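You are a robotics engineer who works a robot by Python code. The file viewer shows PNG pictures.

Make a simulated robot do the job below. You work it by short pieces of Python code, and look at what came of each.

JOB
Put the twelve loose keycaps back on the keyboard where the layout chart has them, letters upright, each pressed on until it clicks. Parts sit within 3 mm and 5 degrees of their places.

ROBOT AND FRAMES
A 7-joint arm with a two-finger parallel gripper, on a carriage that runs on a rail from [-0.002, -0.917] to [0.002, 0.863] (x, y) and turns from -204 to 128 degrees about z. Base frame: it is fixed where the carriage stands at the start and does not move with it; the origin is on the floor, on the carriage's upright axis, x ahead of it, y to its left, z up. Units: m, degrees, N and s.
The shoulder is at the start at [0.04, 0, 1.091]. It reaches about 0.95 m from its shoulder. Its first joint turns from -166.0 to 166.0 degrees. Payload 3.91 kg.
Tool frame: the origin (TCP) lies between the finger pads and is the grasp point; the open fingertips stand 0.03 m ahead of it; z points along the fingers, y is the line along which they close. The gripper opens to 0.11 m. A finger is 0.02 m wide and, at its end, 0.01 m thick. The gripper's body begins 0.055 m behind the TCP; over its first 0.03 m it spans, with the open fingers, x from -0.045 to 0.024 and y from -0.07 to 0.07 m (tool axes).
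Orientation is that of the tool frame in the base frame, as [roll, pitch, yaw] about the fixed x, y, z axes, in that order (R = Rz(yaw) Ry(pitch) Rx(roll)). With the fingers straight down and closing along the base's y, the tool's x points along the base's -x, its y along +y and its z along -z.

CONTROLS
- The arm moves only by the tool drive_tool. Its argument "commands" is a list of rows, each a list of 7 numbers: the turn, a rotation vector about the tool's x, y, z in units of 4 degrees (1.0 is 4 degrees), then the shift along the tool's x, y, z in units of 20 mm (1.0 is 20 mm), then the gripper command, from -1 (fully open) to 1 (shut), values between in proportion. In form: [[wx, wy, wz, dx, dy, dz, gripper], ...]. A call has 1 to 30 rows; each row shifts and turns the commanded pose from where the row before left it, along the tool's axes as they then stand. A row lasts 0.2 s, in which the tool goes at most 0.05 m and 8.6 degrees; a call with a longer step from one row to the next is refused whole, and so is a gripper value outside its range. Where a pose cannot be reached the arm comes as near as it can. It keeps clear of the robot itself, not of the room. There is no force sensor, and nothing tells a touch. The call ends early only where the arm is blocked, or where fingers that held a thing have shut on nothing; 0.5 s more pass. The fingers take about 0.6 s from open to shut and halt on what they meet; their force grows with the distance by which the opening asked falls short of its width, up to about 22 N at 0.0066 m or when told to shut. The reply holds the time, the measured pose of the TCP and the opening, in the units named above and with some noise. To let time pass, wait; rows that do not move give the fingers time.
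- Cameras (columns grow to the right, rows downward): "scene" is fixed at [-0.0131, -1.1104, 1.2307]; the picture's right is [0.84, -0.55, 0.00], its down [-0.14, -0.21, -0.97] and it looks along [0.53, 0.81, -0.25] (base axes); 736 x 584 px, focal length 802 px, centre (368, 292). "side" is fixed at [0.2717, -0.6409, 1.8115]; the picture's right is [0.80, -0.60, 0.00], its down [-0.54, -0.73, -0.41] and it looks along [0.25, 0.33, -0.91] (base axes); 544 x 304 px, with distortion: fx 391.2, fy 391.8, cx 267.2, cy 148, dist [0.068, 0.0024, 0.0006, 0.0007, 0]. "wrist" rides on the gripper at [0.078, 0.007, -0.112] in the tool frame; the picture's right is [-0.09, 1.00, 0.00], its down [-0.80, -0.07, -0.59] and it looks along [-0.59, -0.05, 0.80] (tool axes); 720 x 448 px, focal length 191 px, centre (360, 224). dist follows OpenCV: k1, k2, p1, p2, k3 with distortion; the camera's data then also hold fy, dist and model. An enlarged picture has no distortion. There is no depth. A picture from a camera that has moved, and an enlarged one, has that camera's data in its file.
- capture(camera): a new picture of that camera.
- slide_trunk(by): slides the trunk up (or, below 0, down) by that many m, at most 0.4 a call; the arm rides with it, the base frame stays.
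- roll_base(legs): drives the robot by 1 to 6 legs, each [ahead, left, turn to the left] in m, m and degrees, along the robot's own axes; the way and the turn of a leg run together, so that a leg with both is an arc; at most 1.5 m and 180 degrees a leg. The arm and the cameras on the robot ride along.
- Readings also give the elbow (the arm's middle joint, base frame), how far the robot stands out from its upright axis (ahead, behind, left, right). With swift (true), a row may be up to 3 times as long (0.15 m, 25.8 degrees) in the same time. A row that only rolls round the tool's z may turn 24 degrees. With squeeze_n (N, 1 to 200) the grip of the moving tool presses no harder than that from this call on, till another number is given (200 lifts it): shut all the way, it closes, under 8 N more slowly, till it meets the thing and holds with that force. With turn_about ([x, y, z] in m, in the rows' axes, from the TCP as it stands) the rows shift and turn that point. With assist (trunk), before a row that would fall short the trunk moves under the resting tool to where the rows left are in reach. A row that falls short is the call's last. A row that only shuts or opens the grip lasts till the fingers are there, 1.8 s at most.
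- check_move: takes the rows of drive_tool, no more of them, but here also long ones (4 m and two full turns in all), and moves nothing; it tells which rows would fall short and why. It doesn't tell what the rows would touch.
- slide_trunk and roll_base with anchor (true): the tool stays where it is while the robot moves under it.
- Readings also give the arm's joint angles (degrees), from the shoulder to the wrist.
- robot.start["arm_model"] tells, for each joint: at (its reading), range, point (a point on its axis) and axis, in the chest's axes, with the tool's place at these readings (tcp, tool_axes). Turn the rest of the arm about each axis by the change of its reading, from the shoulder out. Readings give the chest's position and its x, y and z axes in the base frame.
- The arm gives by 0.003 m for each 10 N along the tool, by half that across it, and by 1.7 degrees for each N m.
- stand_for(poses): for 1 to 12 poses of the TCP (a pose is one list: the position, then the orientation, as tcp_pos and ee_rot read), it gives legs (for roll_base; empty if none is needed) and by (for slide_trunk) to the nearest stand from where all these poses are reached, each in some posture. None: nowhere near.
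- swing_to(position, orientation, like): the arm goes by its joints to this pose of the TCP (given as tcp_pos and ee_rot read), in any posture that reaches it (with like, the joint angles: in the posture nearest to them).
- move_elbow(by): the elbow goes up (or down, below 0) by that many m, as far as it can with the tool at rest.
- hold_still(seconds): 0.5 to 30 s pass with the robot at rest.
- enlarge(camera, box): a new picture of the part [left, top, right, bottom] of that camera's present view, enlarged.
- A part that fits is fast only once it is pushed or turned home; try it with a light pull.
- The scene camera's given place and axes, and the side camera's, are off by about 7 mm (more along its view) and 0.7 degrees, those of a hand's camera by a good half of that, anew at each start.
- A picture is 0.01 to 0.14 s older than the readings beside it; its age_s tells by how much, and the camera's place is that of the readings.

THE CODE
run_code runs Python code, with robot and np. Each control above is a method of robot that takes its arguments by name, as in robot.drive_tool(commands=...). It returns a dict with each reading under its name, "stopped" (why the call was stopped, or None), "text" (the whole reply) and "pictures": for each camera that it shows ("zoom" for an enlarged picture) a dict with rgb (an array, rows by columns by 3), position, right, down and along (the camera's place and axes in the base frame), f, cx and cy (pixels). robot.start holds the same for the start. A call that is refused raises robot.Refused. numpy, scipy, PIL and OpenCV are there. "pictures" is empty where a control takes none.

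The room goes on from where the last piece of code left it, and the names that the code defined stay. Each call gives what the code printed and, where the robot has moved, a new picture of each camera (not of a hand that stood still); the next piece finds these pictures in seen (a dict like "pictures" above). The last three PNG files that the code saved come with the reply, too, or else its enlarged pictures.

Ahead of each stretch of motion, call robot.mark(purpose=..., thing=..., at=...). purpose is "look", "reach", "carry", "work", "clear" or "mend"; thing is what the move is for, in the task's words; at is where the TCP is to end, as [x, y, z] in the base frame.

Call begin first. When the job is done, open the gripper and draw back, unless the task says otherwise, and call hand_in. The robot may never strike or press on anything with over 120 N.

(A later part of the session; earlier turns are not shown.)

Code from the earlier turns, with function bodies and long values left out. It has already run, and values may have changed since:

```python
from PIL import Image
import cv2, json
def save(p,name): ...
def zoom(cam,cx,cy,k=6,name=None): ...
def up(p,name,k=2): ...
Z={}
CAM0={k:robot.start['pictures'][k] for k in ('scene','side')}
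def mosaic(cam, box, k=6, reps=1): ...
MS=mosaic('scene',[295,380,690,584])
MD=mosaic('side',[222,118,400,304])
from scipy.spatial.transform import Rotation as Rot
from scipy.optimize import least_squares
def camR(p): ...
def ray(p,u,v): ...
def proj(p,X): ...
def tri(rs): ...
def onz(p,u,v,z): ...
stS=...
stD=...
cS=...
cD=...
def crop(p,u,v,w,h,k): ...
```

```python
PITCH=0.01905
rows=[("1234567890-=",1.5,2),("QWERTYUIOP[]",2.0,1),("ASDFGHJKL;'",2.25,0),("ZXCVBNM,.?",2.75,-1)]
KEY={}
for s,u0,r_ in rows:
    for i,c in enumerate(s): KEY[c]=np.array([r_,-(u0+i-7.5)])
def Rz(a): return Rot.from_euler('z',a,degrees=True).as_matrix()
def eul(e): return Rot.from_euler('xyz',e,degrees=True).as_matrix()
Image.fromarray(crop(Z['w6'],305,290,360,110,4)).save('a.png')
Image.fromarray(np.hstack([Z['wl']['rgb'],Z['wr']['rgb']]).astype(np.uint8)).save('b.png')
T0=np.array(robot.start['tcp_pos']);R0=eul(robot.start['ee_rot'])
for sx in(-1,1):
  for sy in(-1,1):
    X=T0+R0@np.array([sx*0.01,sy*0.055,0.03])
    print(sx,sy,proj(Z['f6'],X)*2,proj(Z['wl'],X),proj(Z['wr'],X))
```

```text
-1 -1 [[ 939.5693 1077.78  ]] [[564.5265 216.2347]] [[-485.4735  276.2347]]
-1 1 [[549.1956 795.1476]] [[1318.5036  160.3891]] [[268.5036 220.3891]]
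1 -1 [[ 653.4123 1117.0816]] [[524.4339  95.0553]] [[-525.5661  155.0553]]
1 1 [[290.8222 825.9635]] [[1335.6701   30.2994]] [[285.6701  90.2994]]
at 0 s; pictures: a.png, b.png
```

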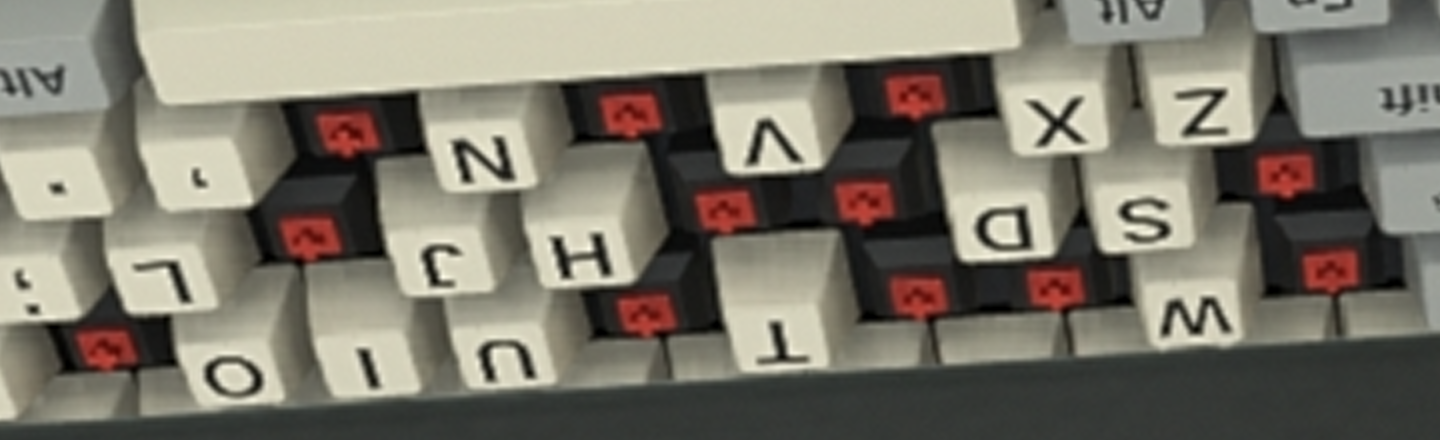

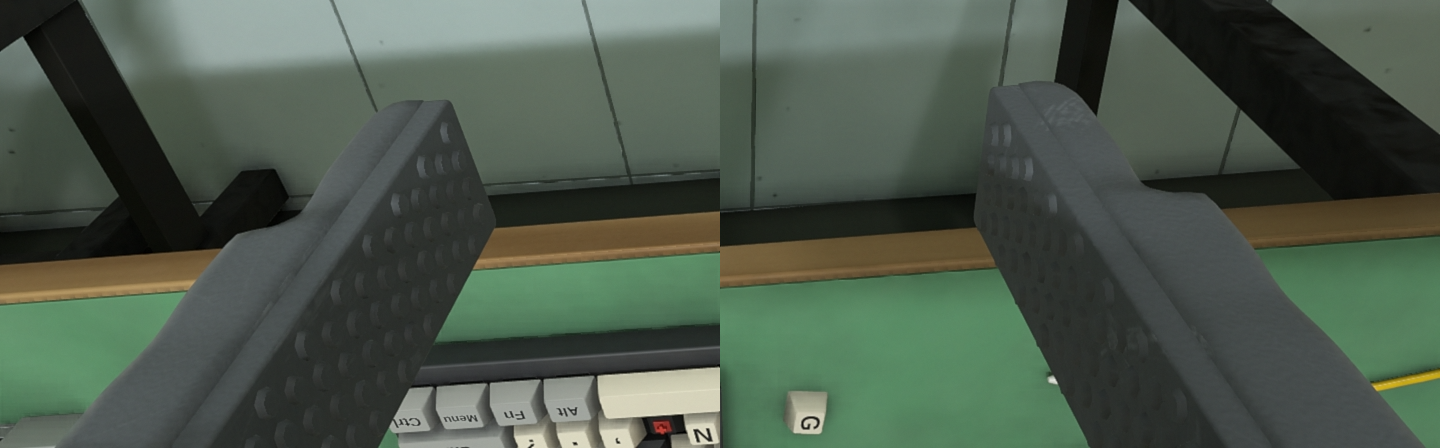

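```python
def corr(p,c):
    # c: 3 shifts (m) and 3 turns (rad) in the camera's own axes
    R=camR(p); q=dict(p); q['position']=np.array(p['position'])+R@c[:3]
    R2=R@Rot.from_rotvec(c[3:6]).as_matrix(); q['right'],q['down'],q['along']=R2.T
    return q
stW={k:(125+u/4,235+v/4) for k,(u,v) in dict(M=(346,143),B=(630,124),C=(917,106),K=(309,246),G=(725,220),F=(865,211),A=(1288,185),P=(104,357),Y=(647,323),R=(920,306),E=(1057,297),Q=(1332,280)).items()}
names=list(cS)
fingW=[(Z['wl'],(-.01,-.055,.03),(496,225)),(Z['wl'],(.01,-.055,.03),(450,98)),(Z['wr'],(-.01,.055,.03),(254,222)),(Z['wr'],(.01,.055,.03),(270,86))]
fingS=[((-.01,.055,.03),(689/2,781/2)),((.01,.055,.03),(433/2,811/2)),((.01,-.055,.03),(800/2,1101/2))]
def kb(x,c,z=None,pitch=None):
    v=Rz(x[3])@np.r_[KEY[c]*(pitch or PITCH),0]
    return np.array([x[0]+v[0],x[1]+v[1],x[2] if z is None else z])
def res(x):
    cs,cd,cw=x[0:6],x[6:12],x[12:18]; K=x[18:22]; zc=x[22]; C=x[23:47].reshape(12,2)
    S,D,W=corr(MS,cs),corr(MD,cd),corr(Z['w6'],cw); r=[]
    X=np.array([kb(K,k) for k in stS])
    r+=[(proj(S,X)-[stS[k] for k in stS]).ravel(),(proj(D,X)-[stD[k] for k in stS]).ravel(),(proj(W,X)-[stW[k] for k in stS]).ravel()/0.5]
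    X=np.c_[C,np.full(12,zc)]
    r+=[(proj(S,X)-[cS[k] for k in names]).ravel()/2,(proj(D,X)-[cD[k] for k in names]).ravel()]
    for p,t,uv in fingW: r.append((proj(corr(p,cw),T0+R0@np.array(t))[0]-uv)/4)
    for t,uv in fingS: r.append((proj(corr(Z['f6'],cs),T0+R0@np.array(t))[0]-uv)/3)
    sg=np.array([.005,.005,.012,.008,.008,.008])
    r+=[cs/sg,cd/sg,cw/sg/0.6]
    return np.concatenate(r)
x0=np.r_[np.zeros(18),0.449,-0.5,0.832,0,0.814,np.array([onz(MD,*cD[k],0.814)[:2] for k in names]).ravel()]
s=least_squares(res,x0,x_scale=0.001); x=s.x
print(s.cost,np.round(s.fun,1)); print(x[:18].reshape(3,6)); print(x[18:23]); print(dict(zip(names,x[23:].reshape(12,2))))
print(np.sqrt(np.diag(np.linalg.inv(s.jac.T@s.jac)))[:23])
CS,CD,CW=x[0:6],x[6:12],x[12:18]; KB=x[18:22]; ZC=x[22]; CAP=dict(zip(names,x[23:].reshape(12,2)))
```

```text
17.869306804268557 [-0.5 -0.2  1.2 -0.  -0.6  0.2  0.4  0.3 -0.9  0.  -0.1  0.8 -0.3 -0.3  0.8  0.2  0.5  0.7  0.4 -0.4  0.1 -0.5 -0.5 -0.5 -0.1  0.1  0.6 -0.3 -0.1 -0.4 -0.1
 -0.  -0.5 -0.2 -0.2  0.1 -0.   0.  -0.5 -0.4 -0.1  0.8 -0.2  0.9 -0.  -0.4  0.4 -0.2  0.9  0.5  0.2 -0.3  0.1  0.6 -0.2  0.4  0.2  0.1  0.2  0.  -0.6  0.4
 -0.4 -0.8  0.  -0.5 -0.1 -0.8 -0.3  0.3  0.   0.2  0.1  0.1 -0.2 -0.1 -0.7 -0.4  0.1 -0.5  0.   0.3 -0.1 -0.  -0.3 -0.1 -0.  -0.   0.5  0.   0.6  0.2 -0.3
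 -0.3 -0.3  0.7 -0.1 -0.   0.3  0.   0.7  0.2 -0.1  0.2 -0.  -0.1  0.1  0.   0.4  0.1  0.   0.  -0.6 -0.  -0.7 -0.2  0.4  0.2  0.3 -0.4  1.   0.   0.3 -0.3
 -0.6  0.4 -0.4 -0.3  0.3 -0.2 -0.1  0.  -0.5 -0.2 -0.7  0.4  0.7  0.  -1.6  0.4 -0.4 -0.7  0.1  0.6 -0.   0.7  1.8 -0.9  1.4 -1.6  0.4  0.7]
[[-0.0035  0.0021  0.0086  0.0001 -0.0127  0.0031]
 [-0.0021 -0.0037  0.0012  0.0051 -0.0003  0.0056]
 [ 0.0053 -0.0028  0.0101 -0.0075  0.0021  0.0035]]
[ 0.4475 -0.4878  0.8268 -0.1951  0.8084]
{'G': array([ 0.4253, -0.2977]), 'Q': array([ 0.5163, -0.289 ]), 'F': array([ 0.6326, -0.2614]), 'P': array([ 0.6565, -0.3111]), 'B': array([ 0.5772, -0.3902]), 'M': array([ 0.5622, -0.4529]), 'Y': array([ 0.6138, -0.4607]), 'K': array([ 0.6643, -0.4888]), 'A': array([ 0.5754, -0.5098]), 'R': array([ 0.71  , -0.5639]), 'E': array([ 0.5956, -0.6022]), 'C': array([ 0.6199, -0.6569])}
[0.002  0.0009 0.0015 0.0014 0.0025 0.0016 0.0036 0.004  0.0016 0.004  0.0036 0.0031 0.0006 0.0005 0.0006 0.0019 0.0034 0.0022 0.0007 0.0013 0.0008 0.1517
 0.001 ]
at 0 s; pictures: none, as the robot has not moved
```

```python
from scipy.spatial import ConvexHull
from scipy import ndimage as ndi
def rsq(h,r,n=5):
    P=[]
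    for k,(sx,sy) in enumerate([(1,1),(-1,1),(-1,-1),(1,-1)]):
        for a in np.linspace(0,np.pi/2,n)+k*np.pi/2:
            P.append([sx*(h-r)+r*np.cos(a),sy*(h-r)+r*np.sin(a)])
    return np.array(P)
def capmodel(d):
    b,t,h,r1,r2=d   # origin at top centre
    B=rsq(b,r1);T=rsq(t,r2)
    return np.r_[np.c_[B,np.full(len(B),-h)],np.c_[T,np.zeros(len(T))]]
def sdist(P2,pts):
    H=ConvexHull(P2); return (pts@H.equations[:,:2].T+H.equations[:,2]).max(1)
def contour_green(p,u,v,R):
    k=4; a=crop(p,u,v,2*R,2*R,k).astype(float)
    g=ndi.gaussian_filter(a[...,0]-0.80*a[...,1],1.5)
    m=ndi.binary_fill_holes(g>0); lab,n=ndi.label(m)
    i=lab[R*k,R*k] or np.argmax(np.bincount(lab.ravel())[1:])+1
    c=max(cv2.findContours((lab==i).astype(np.uint8),cv2.RETR_EXTERNAL,cv2.CHAIN_APPROX_NONE)[0],key=len)[:,0,:]
    return (c[::4]+0.5)/k+[u-R,v-R]
S,D=corr(MS,CS),corr(MD,CD)
conS={k:contour_green(MS,cS[k][0],cS[k][1]+30,90) for k in names if k not in 'GQ'}
conD={k:contour_green(MD,cD[k][0],cD[k][1]+5,36) for k in names}
yaw0=dict(G=85,Q=-57,F=47,P=93,B=10,M=-125,Y=160,K=62,A=150,R=-38,E=112,C=-60)
def capP(c,d): return capmodel(d)@Rz(c[3]).T+c[:3]
def res2(x):
    d=x[:5]; r=[]
    for i,k in enumerate(names):
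        c=x[5+4*i:9+4*i]; P=capP(c,d)
        r.append(sdist(proj(D,P),conD[k]))
        if k in conS: r.append(sdist(proj(S,P),conS[k]))
        else: r.append([(c[2]-ZC)/1e-5])
    return np.concatenate(r)
x0=np.r_[0.009,0.0062,0.0115,0.001,0.001,np.concatenate([[*CAP[k],ZC,yaw0[k]] for k in names])]
s=least_squares(res2,x0,x_scale=np.r_[[1e-3]*5,[1e-3,1e-3,1e-3,3]*12],loss='soft_l1',f_scale=0.5)
print(s.x[:5]*1000,np.std(s.fun)); DIM=s.x[:5]
CP={k:s.x[5+4*i:9+4*i] for i,k in enumerate(names)}
for k in names: print(k,CP[k])
def rect(p,c,yaw,half=0.012,n=200):
    g=(np.arange(n)+0.5)/n*2*half-half
    A,B=np.meshgrid(g,g); P=np.stack([-B,-A,0*A],-1).reshape(-1,3)@Rz(yaw).T+c
    uv=(proj(p,P)-0.5).reshape(n,n,2).astype(np.float32)
    return cv2.remap(np.asarray(p['rgb']).astype(np.uint8),uv[...,0],uv[...,1],cv2.INTER_CUBIC)
im=[np.vstack([rect(D,CP[k][:3],CP[k][3]),rect(S,CP[k][:3],CP[k][3])]) for k in names]
Image.fromarray(np.vstack([np.hstack(im[:6]),np.hstack(im[6:])])).save('a.png')
save(robot.enlarge(camera='side',box=[180,0,544,304])['pictures']['zoom'],'b.png')
```

```text
[ 9.0785  6.629  10.8823  1.3227  1.4161] 0.25788233176360903
G [ 0.425  -0.2984  0.8084 82.9239]
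Q [  0.5163  -0.2885   0.8084 -63.8375]
F [ 0.6323 -0.2618  0.8079 39.9012]
P [ 0.6565 -0.3121  0.8079 90.6934]
B [ 0.5768 -0.3906  0.808   5.1457]
M [   0.5625   -0.4529    0.8081 -124.4972]
Y [  0.6141  -0.4615   0.808  160.9309]
K [ 0.6646 -0.4892  0.8081 62.6863]
A [  0.5755  -0.5102   0.8081 149.3654]
R [  0.7099  -0.5641   0.8082 -45.6534]
E [  0.5953  -0.6031   0.8082 106.5754]
C [  0.6198  -0.6566   0.8083 -70.981 ]
at 0 s; pictures: a.png, b.png
```

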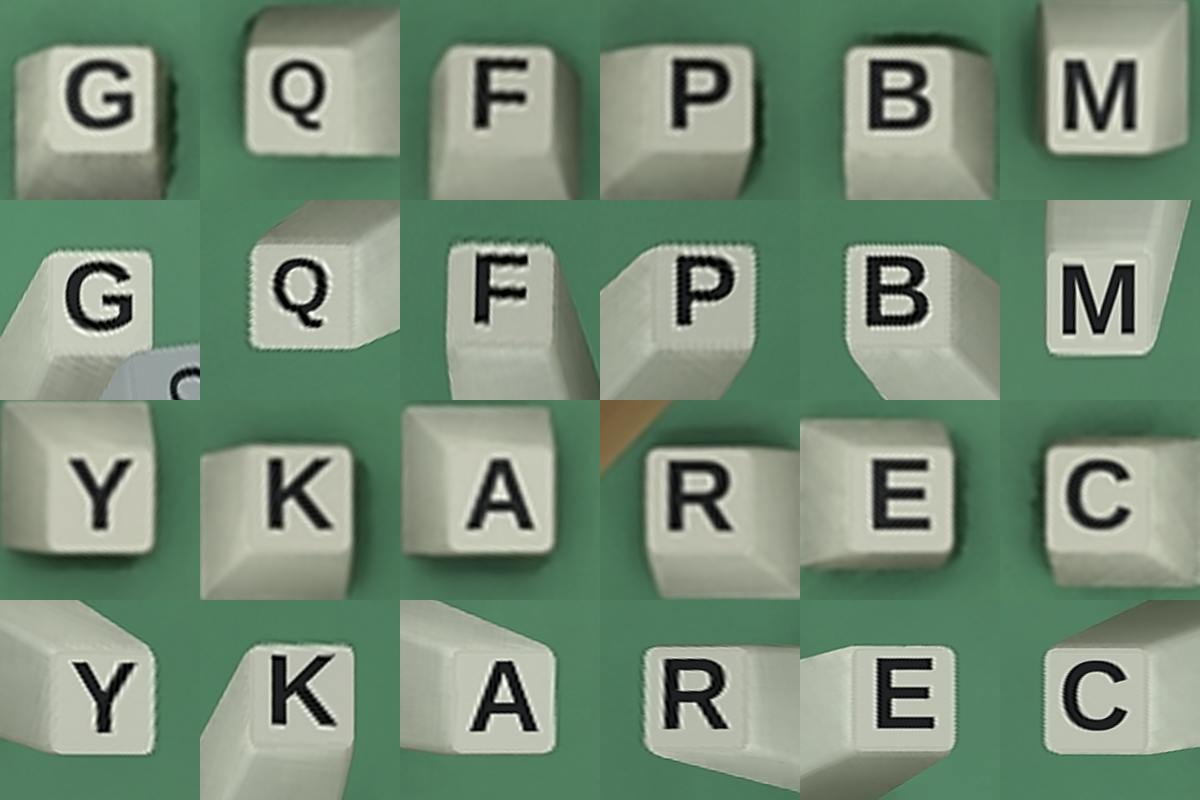

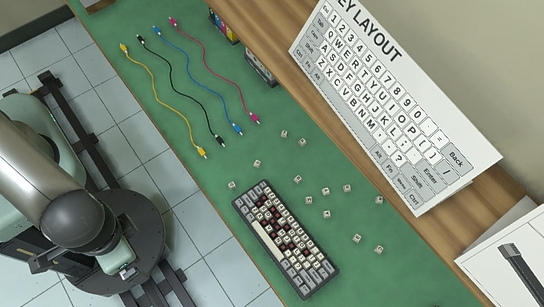

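```python
def glyph(p,c,yaw,half=0.0056,n=112):
    # centroid of the dark glyph, in the cap's own axes, on the plane of c
    a=rect(p,c,yaw,half,n).astype(float).mean(2)
    hi=np.percentile(a,80); lo=np.percentile(a,3)
    w=np.clip(((hi+lo)/2-a)/(0.3*(hi-lo))+0.5,0,1)
    g=(np.arange(n)+0.5)/n*2*half-half
    return np.array([-(w.sum(1)@g)/w.sum(),-(w.sum(0)@g)/w.sum(),0])
def glyph_uv(p,c,yaw,it=4):
    c=np.array(c,float)
    for _ in range(it): c=c+Rz(yaw)@glyph(p,c,yaw)
    return proj(p,c)[0]
FIX='1234567890WTUIOSDHJLZXVN'
for k in FIX:
    c=kb(KB,k,0.8315)+[0.0005,0,0]
    X,e=tri([ray(S,*glyph_uv(S,c,0)),ray(D,*glyph_uv(D,c,0))]); print(k,(X-kb(KB,k))*1000,np.round(e[0]*1000,2))
S0=corr(CAM0['scene'],CS)
# shelf front edge: a line in both pictures
def plane(p,a,b):
    o,d1=ray(p,*a);_,d2=ray(p,*b);n=np.cross(d1,d2);return n/np.linalg.norm(n),o
n1,o1=plane(S0,(200,152),(736,236)); n2,o2=plane(D,(565,2),(1058,538))
for y in(-0.3,-0.6):
    print('shelf lower front',np.linalg.solve(np.array([n1,n2,[0,1,0]]),[n1@o1,n2@o2,y]))
print('wall',onz(S0,736,455,0.797),onz(S0,500,372,0.797))
print('chart',tri([ray(S0,673,205),ray(corr(CAM0['side'],CD),420,214)]),tri([ray(S0,431,166),ray(corr(CAM0['side'],CD),294,54)]))
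Image.fromarray(np.vstack([rect(D,np.r_[KB[:2],0.8315],KB[3],0.16,1500)[480:1020],rect(S,np.r_[KB[:2],0.8315],KB[3],0.16,1500)[480:1020]])).save('a.png')
```

```text
1 [-0.3039  0.2697  5.1619] 0.65
2 [ 0.9607 -0.056   4.2941] 0.38
3 [ 1.3482 -0.6608  4.5969] 0.79
4 [ 1.2467 -0.6921  4.5906] 0.7
5 [ 1.5243 -0.4268  4.7716] 0.89
6 [ 1.1311 -0.1317  4.5481] 0.59
7 [ 7.8577 -0.0753  4.1606] 0.11
8 [ 1.0625 -0.2518  4.5503] 0.49
9 [ 1.2074 -0.4161  4.6277] 0.56
0 [ 1.0704 -0.3048  4.6173] 0.56
W [0.9755 0.2443 4.1067] 0.05
T [5.8515 1.3472 2.7135] 2.09
U [0.575  0.1446 4.1916] 0.05
I [ 0.8527 -0.0268  4.2204] 0.21
O [0.7115 0.0409 4.252 ] 0.07
S [0.7264 0.2197 4.4458] 0.02
D [1.2978 0.1624 4.36  ] 0.6
H [ 1.3196 -0.3085  4.5604] 0.78
J [ 0.4075 -0.5083  4.2173] 0.05
L [-1.2325  2.8451  4.703 ] 1.04
Z [ 1.948  -0.8574  5.3056] 1.67
X [0.7878 0.2699 4.139 ] 0.01
V [ 3.6898 -0.6512  5.0869] 1.47
N [0.6908 0.1907 4.2017] 0.06
shelf lower front [ 0.5887 -0.3     1.1055]
shelf lower front [ 0.5874 -0.6     1.1071]
wall [ 0.8347 -0.5956  0.797 ] [ 0.7946 -0.2212  0.797 ]
chart (array([ 0.6017, -0.6506,  1.1238]), [np.float64(0.0012091044629921226), np.float64(0.001209104462992241)]) (array([ 0.6443, -0.2367,  1.1242]), [np.float64(0.0006263213823614535), np.float64(0.0006263213823615982)])
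at 0 s; pictures: a.png
```

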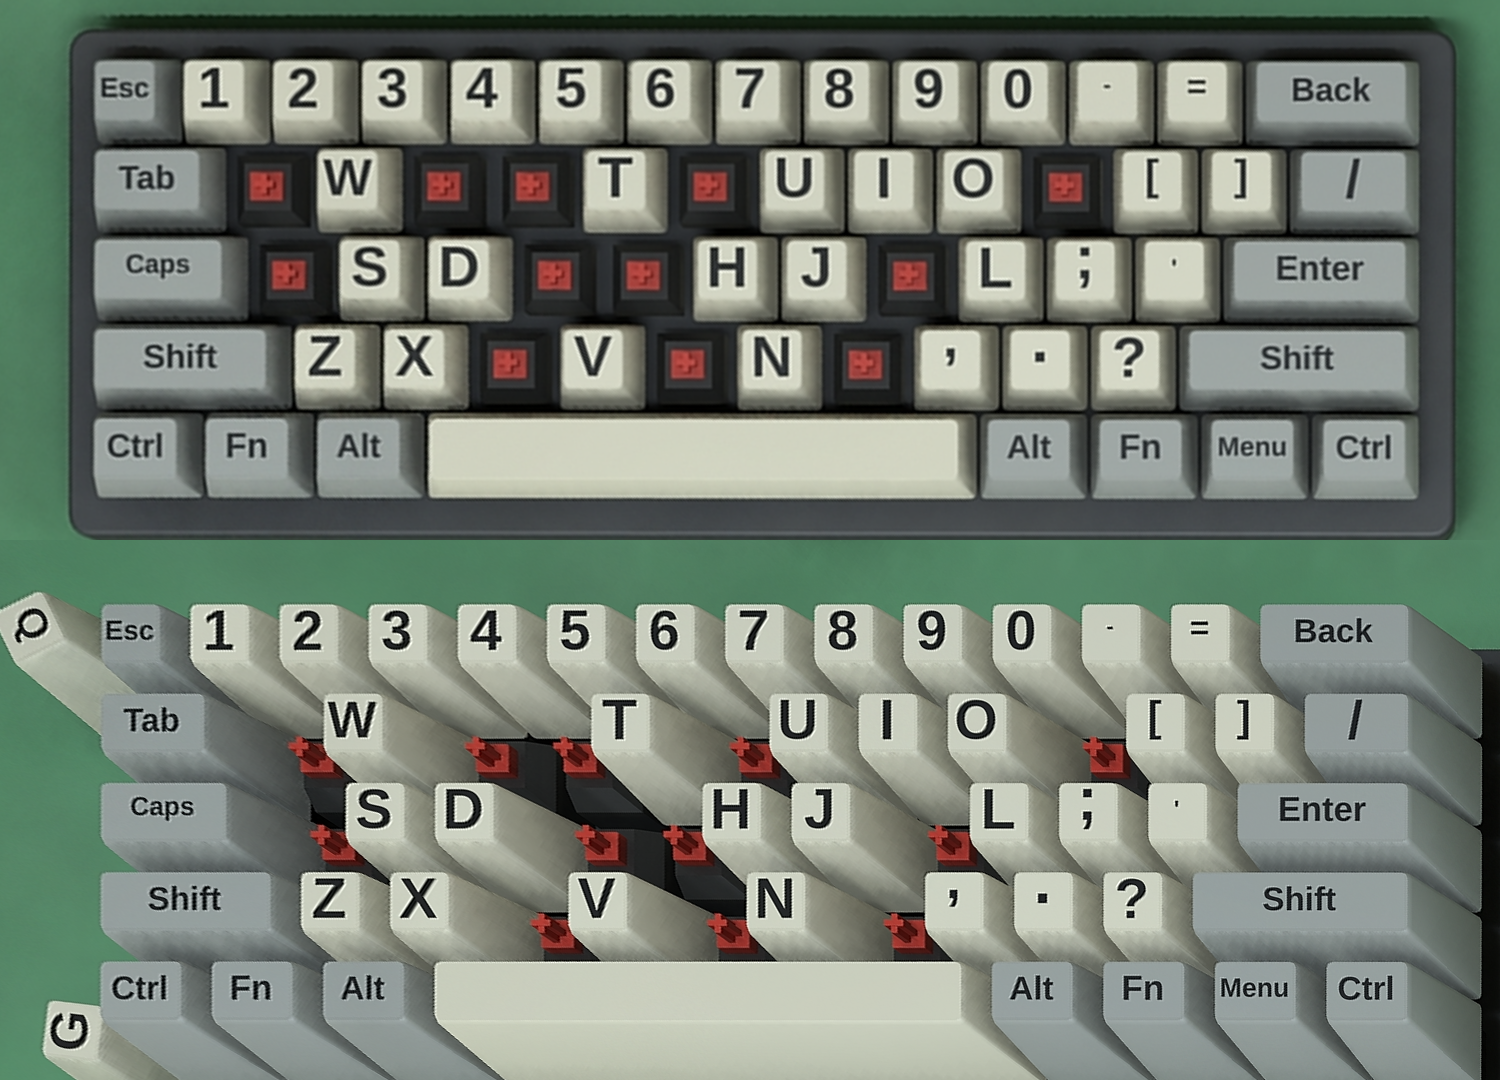

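```python
AM=robot.start['arm_model']; AP=np.array(AM['point']);AA=np.array(AM['axis']);AA/=np.linalg.norm(AA,axis=1)[:,None];Q0=np.array(AM['at']);RNG=np.array(AM['range'])
def fk(q):
    R=np.eye(3);t=np.zeros(3);pts=[];ax=[]
    for i in range(7):
        pts.append(R@AP[i]+t); ax.append(R@AA[i])
        Ri=Rot.from_rotvec(AA[i]*np.radians(q[i]-Q0[i])).as_matrix()
        t=R@(AP[i]-Ri@AP[i])+t; R=R@Ri
    return R@np.array(AM['tcp'])+t,R@np.array(AM['tool_axes']).T,np.array(pts),np.array(ax)
RD=np.diag([-1.,1,-1])
def Rtool(psi): return Rz(psi)@RD
print([ (a,round(np.linalg.norm(fk([0,0,0,a,0,0,0])[2][5]-AP[1]),4)) for a in (2,10,20,30,40,50,60,90,147)])
def ik(p,psi,chest,q0=(0,40,0,60,0,80,0),j3=0):
    def f(q):
        t,R,_,_=fk(q); return np.r_[(t+chest-p)*100,Rot.from_matrix(R.T@Rtool(psi)).as_rotvec()*30,(q[2]-j3)*0.01]
    s=least_squares(f,q0,bounds=(RNG[:,0],RNG[:,1])); return s.x,s.cost
for yc,zs in[(-0.45,0.85),(-0.45,0.82),(-0.45,0.79),(-0.48,0.80)]:
    ch=np.array([0,yc,zs]); print(yc,zs)
    for k in 'RKPFCYMG':
        q,c=ik(np.r_[CP[k][:2],0.8345],0,ch); t,R,P,A=fk(q)
        print(' ',k,np.round(q,0),round(c,4),'elbow',P[3]+ch,'slope',round(np.degrees(np.arcsin(-A[4][2])),1))
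print(robot.stand_for(poses=[[*CP[k][:2],0.8345,180,0,180] for k in 'RKPFCG']))
```

```text
[(2, np.float64(0.7412)), (10, np.float64(0.7437)), (20, np.float64(0.7419)), (30, np.float64(0.7343)), (40, np.float64(0.7212)), (50, np.float64(0.7027)), (60, np.float64(0.6787)), (90, np.float64(0.5769)), (147, np.float64(0.2834))]
-0.45 0.85
  R [ 10.  51.  -0.  49.  -0.  81. -10.] 0.0 elbow [ 0.3538 -0.5034  1.0609] slope 9.4
  K [ 4. 40. -0. 69. -0. 72. -4.] 0.0 elbow [ 0.3119 -0.4671  1.1176] slope 18.5
  P [-13.  41.   0.  67.  -0.  72.  13.] 0.0 elbow [ 0.3106 -0.3895  1.1125] slope 17.6
  F [-18.  39.   0.  70.  -0.  71.  18.] 0.0 elbow [ 0.2963 -0.3685  1.1211] slope 19.0
  C [ 20.  38.  -0.  72.  -0.  70. -20.] 0.0 elbow [ 0.2888 -0.5386  1.1258] slope 19.8
  Y [ 1. 32. -0. 83. -0. 66. -1.] 0.0 elbow [ 0.2709 -0.4546  1.1541] slope 24.5
  M [ 0. 24. -0. 95. -0. 61. -0.] 0.0 elbow [ 0.2296 -0.451   1.1814] slope 29.1
  G [-21.   9.   0. 116.  -0.  54.  21.] 0.0 elbow [ 0.1325 -0.4136  1.2187] slope 35.7
-0.45 0.82
  R [ 10.  51.  -0.  44.  -0.  85. -10.] 0.0 elbow [ 0.3532 -0.5033  1.0318] slope 4.8
  K [ 4. 39. -0. 66. -0. 76. -4.] 0.0 elbow [ 0.3073 -0.4668  1.0922] slope 14.4
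  P [-13.  40.   0.  64.  -0.  76.  13.] 0.0 elbow [ 0.3064 -0.3904  1.087 ] slope 13.5
  F [-18.  38.   0.  67.  -0.  75.  18.] 0.0 elbow [ 0.2916 -0.37    1.0959] slope 15.0
  C [ 20.  37.  -0.  69.  -0.  74. -20.] 0.0 elbow [ 0.2838 -0.5369  1.1007] slope 15.7
  Y [ 1. 30. -0. 80. -0. 70. -1.] 0.0 elbow [ 0.2637 -0.4545  1.1295] slope 20.4
  M [ 0. 22. -0. 92. -0. 65. -0.] 0.0 elbow [ 0.2201 -0.451   1.1567] slope 24.9
  G [-21.   7.   0. 114.  -0.  59.  21.] 0.0 elbow [ 0.1197 -0.4186  1.1921] slope 30.9
-0.45 0.79
  R [ 10.  51.  -0.  38.  -0.  91. -10.] 0.0 elbow [ 0.3555 -0.5037  0.9983] slope -0.5
  K [ 4. 38. -0. 62. -0. 80. -4.] 0.0 elbow [ 0.3043 -0.4666  1.0651] slope 10.1
  P [-13.  39.   0.  60.  -0.  81.  13.] 0.0 elbow [ 0.3039 -0.391   1.0596] slope 9.2
  F [-18.  37.   0.  63.  -0.  79.  18.] 0.0 elbow [ 0.2886 -0.371   1.0689] slope 10.7
  C [ 20.  36.  -0.  65.  -0.  79. -20.] 0.0 elbow [ 0.2805 -0.5357  1.074 ] slope 11.5
  Y [ 1. 29. -0. 77. -0. 74. -1.] 0.0 elbow [ 0.258  -0.4543  1.1035] slope 16.2
  M [ 0. 21. -0. 89. -0. 69. -0.] 0.0 elbow [ 0.2123 -0.4509  1.1308] slope 20.6
  G [-21.   6.   0. 111.  -0.  64.  21.] 0.0 elbow [ 0.1091 -0.4228  1.1646] slope 26.2
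-0.48 0.8
  R [ 7. 50. -0. 43. -0. 88. -7.] 0.0 elbow [ 0.3515 -0.5191  1.0174] slope 2.5
  K [ 1. 38. -0. 64. -0. 78. -1.] 0.0 elbow [ 0.3045 -0.4839  1.0754] slope 11.7
  P [-15.  41.   0.  59.  -0.  80.  15.] 0.0 elbow [ 0.308 -0.407  1.062] slope 9.6
  F [-20.  39.   0.  61.  -0.  79.  20.] 0.0 elbow [ 0.2939 -0.3864  1.0694] slope 10.7
  C [ 17.  35.  -0.  69.  -0.  76. -17.] 0.0 elbow [ 0.2771 -0.5522  1.0905] slope 14.1
  Y [-2. 29.  0. 78. -0. 72.  2.] 0.0 elbow [ 0.2598 -0.4729  1.1122] slope 17.6
  M [-3. 22.  0. 90. -0. 68.  3.] 0.0 elbow [ 0.2151 -0.4709  1.1392] slope 22.0
  G [-25.   8.   0. 110.  -0.  63.  25.] 0.0 elbow [ 0.1202 -0.4421  1.1714] slope 27.4
{'stopped': None, 'text': 'legs: [[-0.001, -0.3777, 0.0]]\nby: 0.0', 'legs': [[-0.001, -0.3777, 0.0]], 'by': 0.0, 'pictures': {}}
at 0 s; pictures: scene, wrist, side
```

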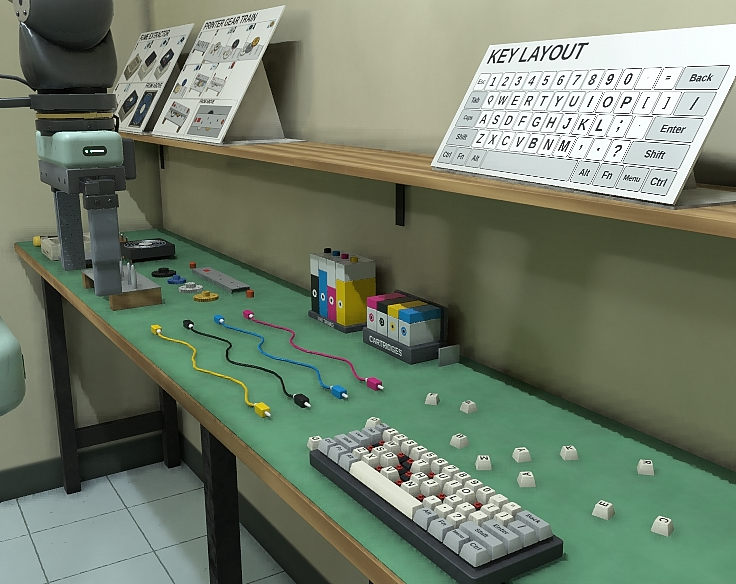

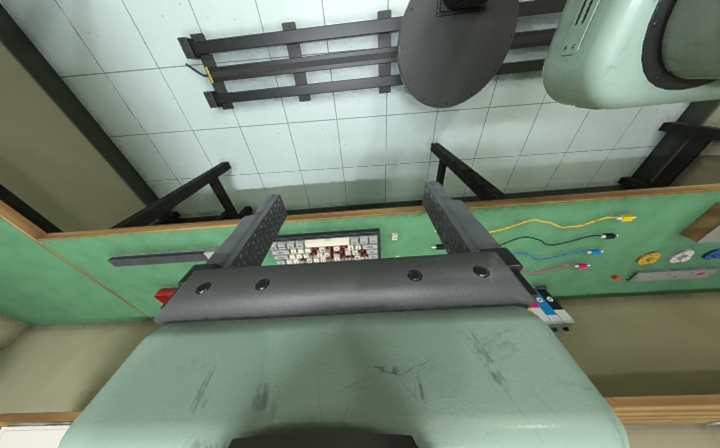

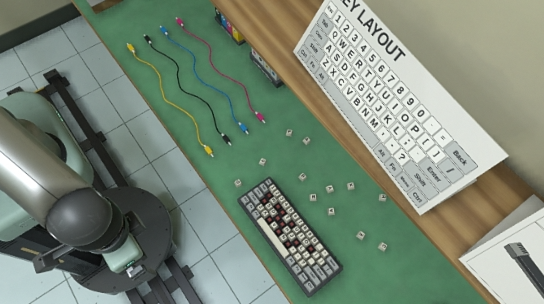

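```python
LOG=[]
ST=dict(p=np.array([0.1566,-0.3754,1.0893]),R=Rtool(0),g=-1.0)
def gcmd(w): return float(np.clip(1-2*w/0.11,-1,1))
def psi_of(R): return np.degrees(np.arctan2(-R[1,0],-R[0,0]))
def report(r,tag=''):
    global LAST; LAST=r
    LOG.append(dict(tag=tag,cmd=ST['p'].copy(),R=ST['R'].copy(),**{k:v for k,v in r.items() if k!='pictures'}))
    print(tag,'t',r['clock'],'tcp',r['tcp_pos'],'err mm',np.round((np.array(r['tcp_pos'])-ST['p'])*1000,1),'rot',r['ee_rot'],'w',r['gripper_width'],'q',r['joint angles'],'chest z',r['chest position'][2],'stop',r['stopped'])
def rows_for(P,Rs,G):
    p,R=ST['p'].copy(),ST['R'].copy(); rows=[]
    for pn,Rn,g in zip(P,Rs,G):
        rows.append([*(Rot.from_matrix(R.T@Rn).as_rotvec(degrees=True)/4),*(R.T@(pn-p)/0.02),g]); p,R=np.array(pn),Rn
    return [[float(v) for v in r] for r in rows]
def run(P,Rs,G,tag='',**kw):
    rows=rows_for(P,Rs,G)
    r=robot.drive_tool(commands=rows,**kw)
    ST.update(p=np.array(P[-1]),R=Rs[-1],g=G[-1]); report(r,tag); return r
def smooth_path(W,rad):
    # polyline with rounded corners
    W=[np.array(w,float) for w in W]; out=[W[0]]
    for i in range(1,len(W)-1):
        a,b,c=W[i-1:i+2]; la,lc=np.linalg.norm(a-b),np.linalg.norm(c-b)
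        ra=min(rad,la*0.5); rc=min(rad,lc*0.5)
        A=b+(a-b)/max(la,1e-9)*ra; C=b+(c-b)/max(lc,1e-9)*rc
        for t in np.linspace(0,1,12): out.append((1-t)**2*A+2*t*(1-t)*b+t*t*C)
    out.append(W[-1]); return np.array(out)
def ease(n,a=0.3):
    t=(np.arange(n)+0.5)/n; v=np.minimum(1,np.minimum(t,1-t)/a); return np.cumsum(v)/v.sum()
def plan(W,R1=None,g=None,step=0.04,rad=0.03,nmin=2,a=0.3):
    C=smooth_path([ST['p']]+list(W),rad); L=np.r_[0,np.cumsum(np.linalg.norm(np.diff(C,axis=0),axis=1))]
    R1=ST['R'] if R1 is None else R1
    rv=Rot.from_matrix(ST['R'].T@R1).as_rotvec(); ang=np.degrees(np.linalg.norm(rv))
    n=nmin
    while True:
        e=ease(n,a); m=np.diff(np.r_[0,e]).max()
        if m*L[-1]<=step and m*ang<=8.4: break
        n+=1
    P=np.stack([np.interp(e*L[-1],L,C[:,i]) for i in range(3)],1)
    Rs=[ST['R']@Rot.from_rotvec(rv*s).as_matrix() for s in e]
    return P,Rs,[ST['g'] if g is None else g]*n
def go(W,R1=None,g=None,tag='',step=0.04,rad=0.03,nmin=2,**kw):
    return run(*plan(W,R1,g,step,rad,nmin),tag=tag,**kw)
tgt=np.r_[CP['G'][:2],0.95]
robot.mark(purpose='reach',thing='keycap G',at=[*map(float,CP['G'][:2]),0.835])
r=go([tgt],Rtool(CP['G'][3]-90),gcmd(0.03),'toG')
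print(r['text'])
print({k:{a:b for a,b in p.items() if a!='rgb'} for k,p in r['pictures'].items()})
```

```text
toG t 3.0 tcp [0.426, -0.2983, 0.952] err mm [1.  0.1 2. ] rot [-180.0, 0.0, 173.0] w 0.0298 q [19.3, 31.8, -23.3, 108.8, 17.8, 43.0, -45.6] chest z 1.0894 stop None
clock: 3.0
tcp_pos: [0.426, -0.2983, 0.952]
ee_rot: [-180.0, 0.0, 173.0]
gripper_width: 0.0298
joint angles: [19.3, 31.8, -23.3, 108.8, 17.8, 43.0, -45.6]
elbow: [0.2547, -0.0904, 1.395]
joints allow a turn about the tool's z of: [250.0, -190.0]
trunk travel left (down, up): [-0.536, 0.054]
robot x, y, heading: [0.0002, 0.0035, 0.1]
stands out: [0.484, 0.209, 1.074, 1.127]
chest position: [-0.0006, 0.0002, 1.0894]
chest axes: [[1.0, 0.0, 0.0001], [0.0, 1.0, 0.0], [-0.0001, 0.0, 1.0]]
{}
at 3 s; pictures: scene, wrist, side
```

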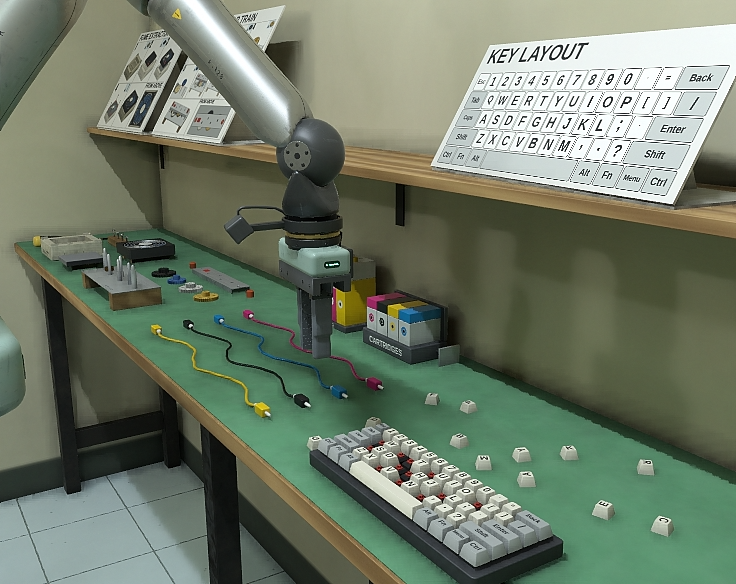

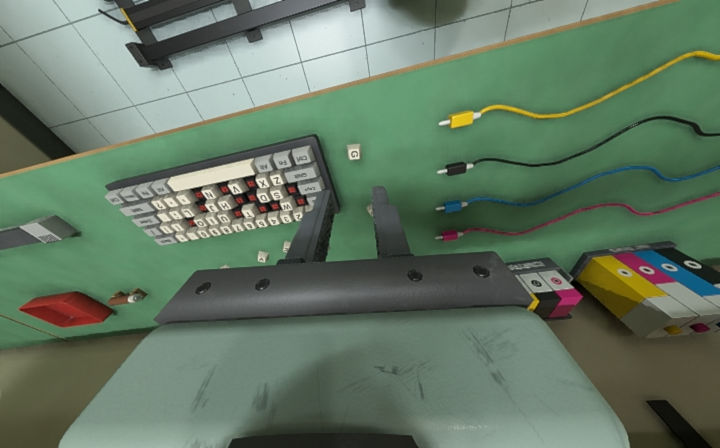

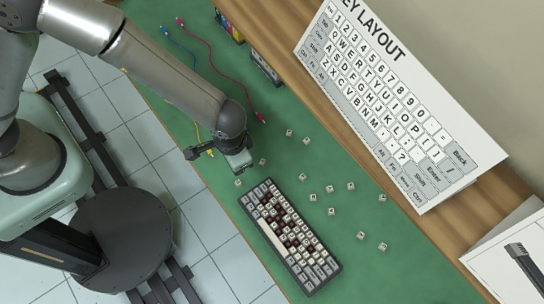

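```python
OBS=[]
def wmosaic(box,k=6):
    CAM0['wrist']=robot.capture(camera='wrist')['pictures']['wrist']
    return mosaic('wrist',box,k)
def snap(tag,wbox=None,side=False):
    T=np.array(LAST['tcp_pos']);R=eul(LAST['ee_rot']); tip=T+R@[0,0,0.022]
    o=dict(tag=tag,T=T,R=R,w=LAST['gripper_width'],cmd=ST['p'].copy(),Rc=ST['R'].copy(),q=np.array(LAST['joint angles']),chest=np.array(LAST['chest position']))
    o['s']=zoom('scene',*proj(corr(CAM0['scene'],CS),tip)[0],6)
    o['wf']=zoom('wrist',353,195,6)
    if wbox is not None: o['wm']=wmosaic(wbox)
    o['d']=zoom('side',*proj(corr(CAM0['side'],CD),tip)[0],6)
    OBS.append(o); return o
o=snap('hoverG',[100,125,375,250])
for T,R,p in[(T0,R0,Z['w6']),(o['T'],o['R'],o['wf'])]:
    print(R.T@(p['position']-T), Rot.from_matrix(R.T@camR(p)).as_euler('xyz',degrees=True))
print(fk(o['q'])[0]+o['chest'],o['T'])
def draw(p,polys,k=2,col=(255,0,0)):
    a=cv2.resize(np.asarray(p['rgb']).astype(np.uint8),None,fx=k,fy=k,interpolation=cv2.INTER_CUBIC)
    for P in polys:
        uv=((proj(p,P)*k-0.5)*16).round().astype(np.int32)
        cv2.polylines(a,[uv],True,col,1,cv2.LINE_AA,4)
    return a
def fingers(T,R,w):
    out=[]
    for s in(-1,1):
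        out.append(np.array([[-.01,s*w/2,.03],[.01,s*w/2,.03],[.01,s*(w/2+.01),.03],[-.01,s*(w/2+.01),.03]])@R.T+T)
        out.append(np.array([[-.01,s*w/2,.03],[.01,s*w/2,.03],[.01,s*w/2,0],[-.01,s*w/2,0]])@R.T+T)
    return out
F=fingers(o['T'],o['R'],o['w'])
Image.fromarray(draw(corr(o['s'],CS),F)).save('a.png')
Image.fromarray(draw(corr(o['wf'],CW),F)).save('b.png')
zw=zoom('scene',305,150,4); o['wristball']=zw
Wc=o['T']+o['R']@[0,0,-0.205]; zc=corr(zw,CS); d=Wc-zc['position'];d/=np.linalg.norm(d);e1=np.cross(d,[0,0,1]);e1/=np.linalg.norm(e1);e2=np.cross(d,e1)
th=np.linspace(0,2*np.pi,60)
Image.fromarray(draw(zc,[Wc+r_*(np.outer(np.cos(th),e1)+np.outer(np.sin(th),e2)) for r_ in(0.001,0.04)])).save('c.png')
```

```text
Traceback (most recent call last):
  File "code13", line 14, in <module>
    o=snap('hoverG',[100,125,375,250])
  File "code13", line 11, in snap
    if wbox is not None: o['wm']=wmosaic(wbox)
                                 ~~~~~~~^^^^^^
  File "code13", line 5, in wmosaic
    return mosaic('wrist',box,k)
  File "code3", line 10, in mosaic
    FW,FH={'scene':(736,584),'side':(544,304)}[cam]
          ~~~~~~~~~~~~~~~~~~~~~~~~~~~~~~~~~~~~^^^^^
KeyError: 'wrist'
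at 3 s; pictures: 051_zoom.png, 052_zoom.png
```

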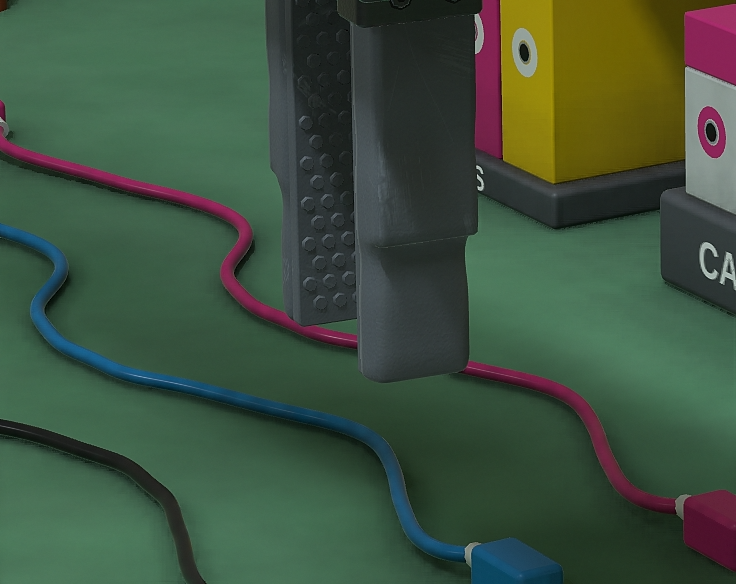

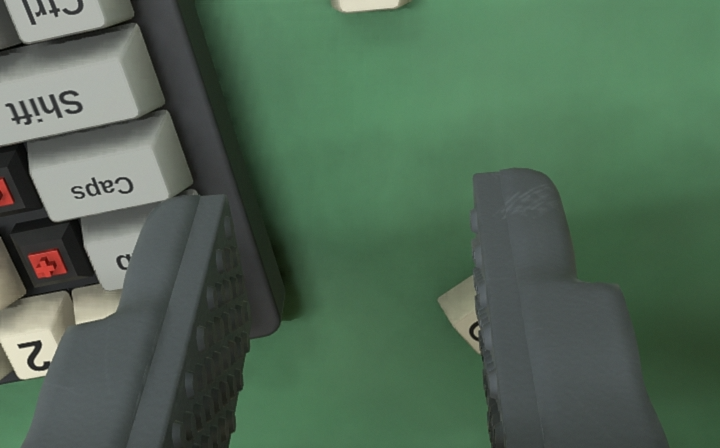

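```python
SZ={'scene':(736,584),'side':(544,304),'wrist':(720,448)}
def mosaic(cam,box,k=6):
    p0=CAM0[cam]; f=p0['f']*k
    l,t,r,b=box
    W,H=int((r-l)*k),int((b-t)*k)
    cx=(p0['cx']-l)*k; cy=(p0['cy']-t)*k
    acc=np.zeros((H,W,3),np.float32); wt=np.zeros((H,W),np.float32)
    FW,FH=SZ[cam]; w,h=FW/k,FH/k
    nx=max(1,int(np.ceil((r-l-w)/(w*0.9)))+1); ny=max(1,int(np.ceil((b-t-h)/(h*0.9)))+1)
    for x in (np.linspace(l+w/2,r-w/2,nx) if nx>1 else [(l+r)/2]):
        for y in (np.linspace(t+h/2,b-h/2,ny) if ny>1 else [(t+b)/2]):
            z=zoom(cam,x,y,k); s=f/z['f']
            M=np.array([[s,0,cx-s*z['cx']+0.5*s-0.5],[0,s,cy-s*z['cy']+0.5*s-0.5]])
            a=np.asarray(z['rgb']).astype(np.float32)
            m=np.zeros(a.shape[:2],np.float32); m[3:-3,3:-3]=1
            mm=cv2.warpAffine(m,M,(W,H))
            acc+=cv2.warpAffine(a,M,(W,H),flags=cv2.INTER_CUBIC)*mm[...,None]; wt+=mm
    img=(acc/np.maximum(wt,1e-6)[...,None]).clip(0,255).astype(np.uint8)
    return dict(rgb=img,f=f,cx=cx,cy=cy,cam=cam,**{a:np.array(p0[a]) for a in('position','right','down','along')})
o=snap('hoverG',[100,125,375,250])
for T,R,p in[(T0,R0,Z['w6']),(o['T'],o['R'],o['wf'])]:
    print(R.T@(p['position']-T), Rot.from_matrix(R.T@camR(p)).as_euler('xyz',degrees=True))
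print(fk(o['q'])[0]+o['chest'],o['T'])
def draw(p,polys,k=2,col=(255,0,0)):
    a=cv2.resize(np.asarray(p['rgb']).astype(np.uint8),None,fx=k,fy=k,interpolation=cv2.INTER_CUBIC)
    for P in polys:
        uv=((proj(p,P)*k-0.5)*16).round().astype(np.int32)
        cv2.polylines(a,[uv],True,col,1,cv2.LINE_AA,4)
    return a
def fingers(T,R,w):
    out=[]
    for s in(-1,1):
        out.append(np.array([[-.01,s*w/2,.03],[.01,s*w/2,.03],[.01,s*(w/2+.01),.03],[-.01,s*(w/2+.01),.03]])@R.T+T)
        out.append(np.array([[-.01,s*w/2,.03],[.01,s*w/2,.03],[.01,s*w/2,0],[-.01,s*w/2,0]])@R.T+T)
    return out
F=fingers(o['T'],o['R'],o['w'])
Image.fromarray(draw(corr(o['s'],CS),F)).save('a.png')
Image.fromarray(draw(corr(o['wf'],CW),F)).save('b.png')
zw=zoom('scene',305,150,4); o['wristball']=zw
Wc=o['T']+o['R']@[0,0,-0.205]; zc=corr(zw,CS); d=Wc-zc['position'];d/=np.linalg.norm(d);e1=np.cross(d,[0,0,1]);e1/=np.linalg.norm(e1);e2=np.cross(d,e1)
th=np.linspace(0,2*np.pi,60)
Image.fromarray(draw(zc,[Wc+r_*(np.outer(np.cos(th),e1)+np.outer(np.sin(th),e2)) for r_ in(0.001,0.04)],1)).save('c.png')
```

```text
[ 0.0781  0.007  -0.1116] [-36.4205  -0.0194  94.9877]
[ 0.0789  0.0073 -0.1109] [-36.5152   0.0117  95.1514]
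[ 0.4251 -0.2985  0.95  ] [ 0.426  -0.2983  0.952 ]
at 3 s; pictures: a.png, b.png, c.png
```

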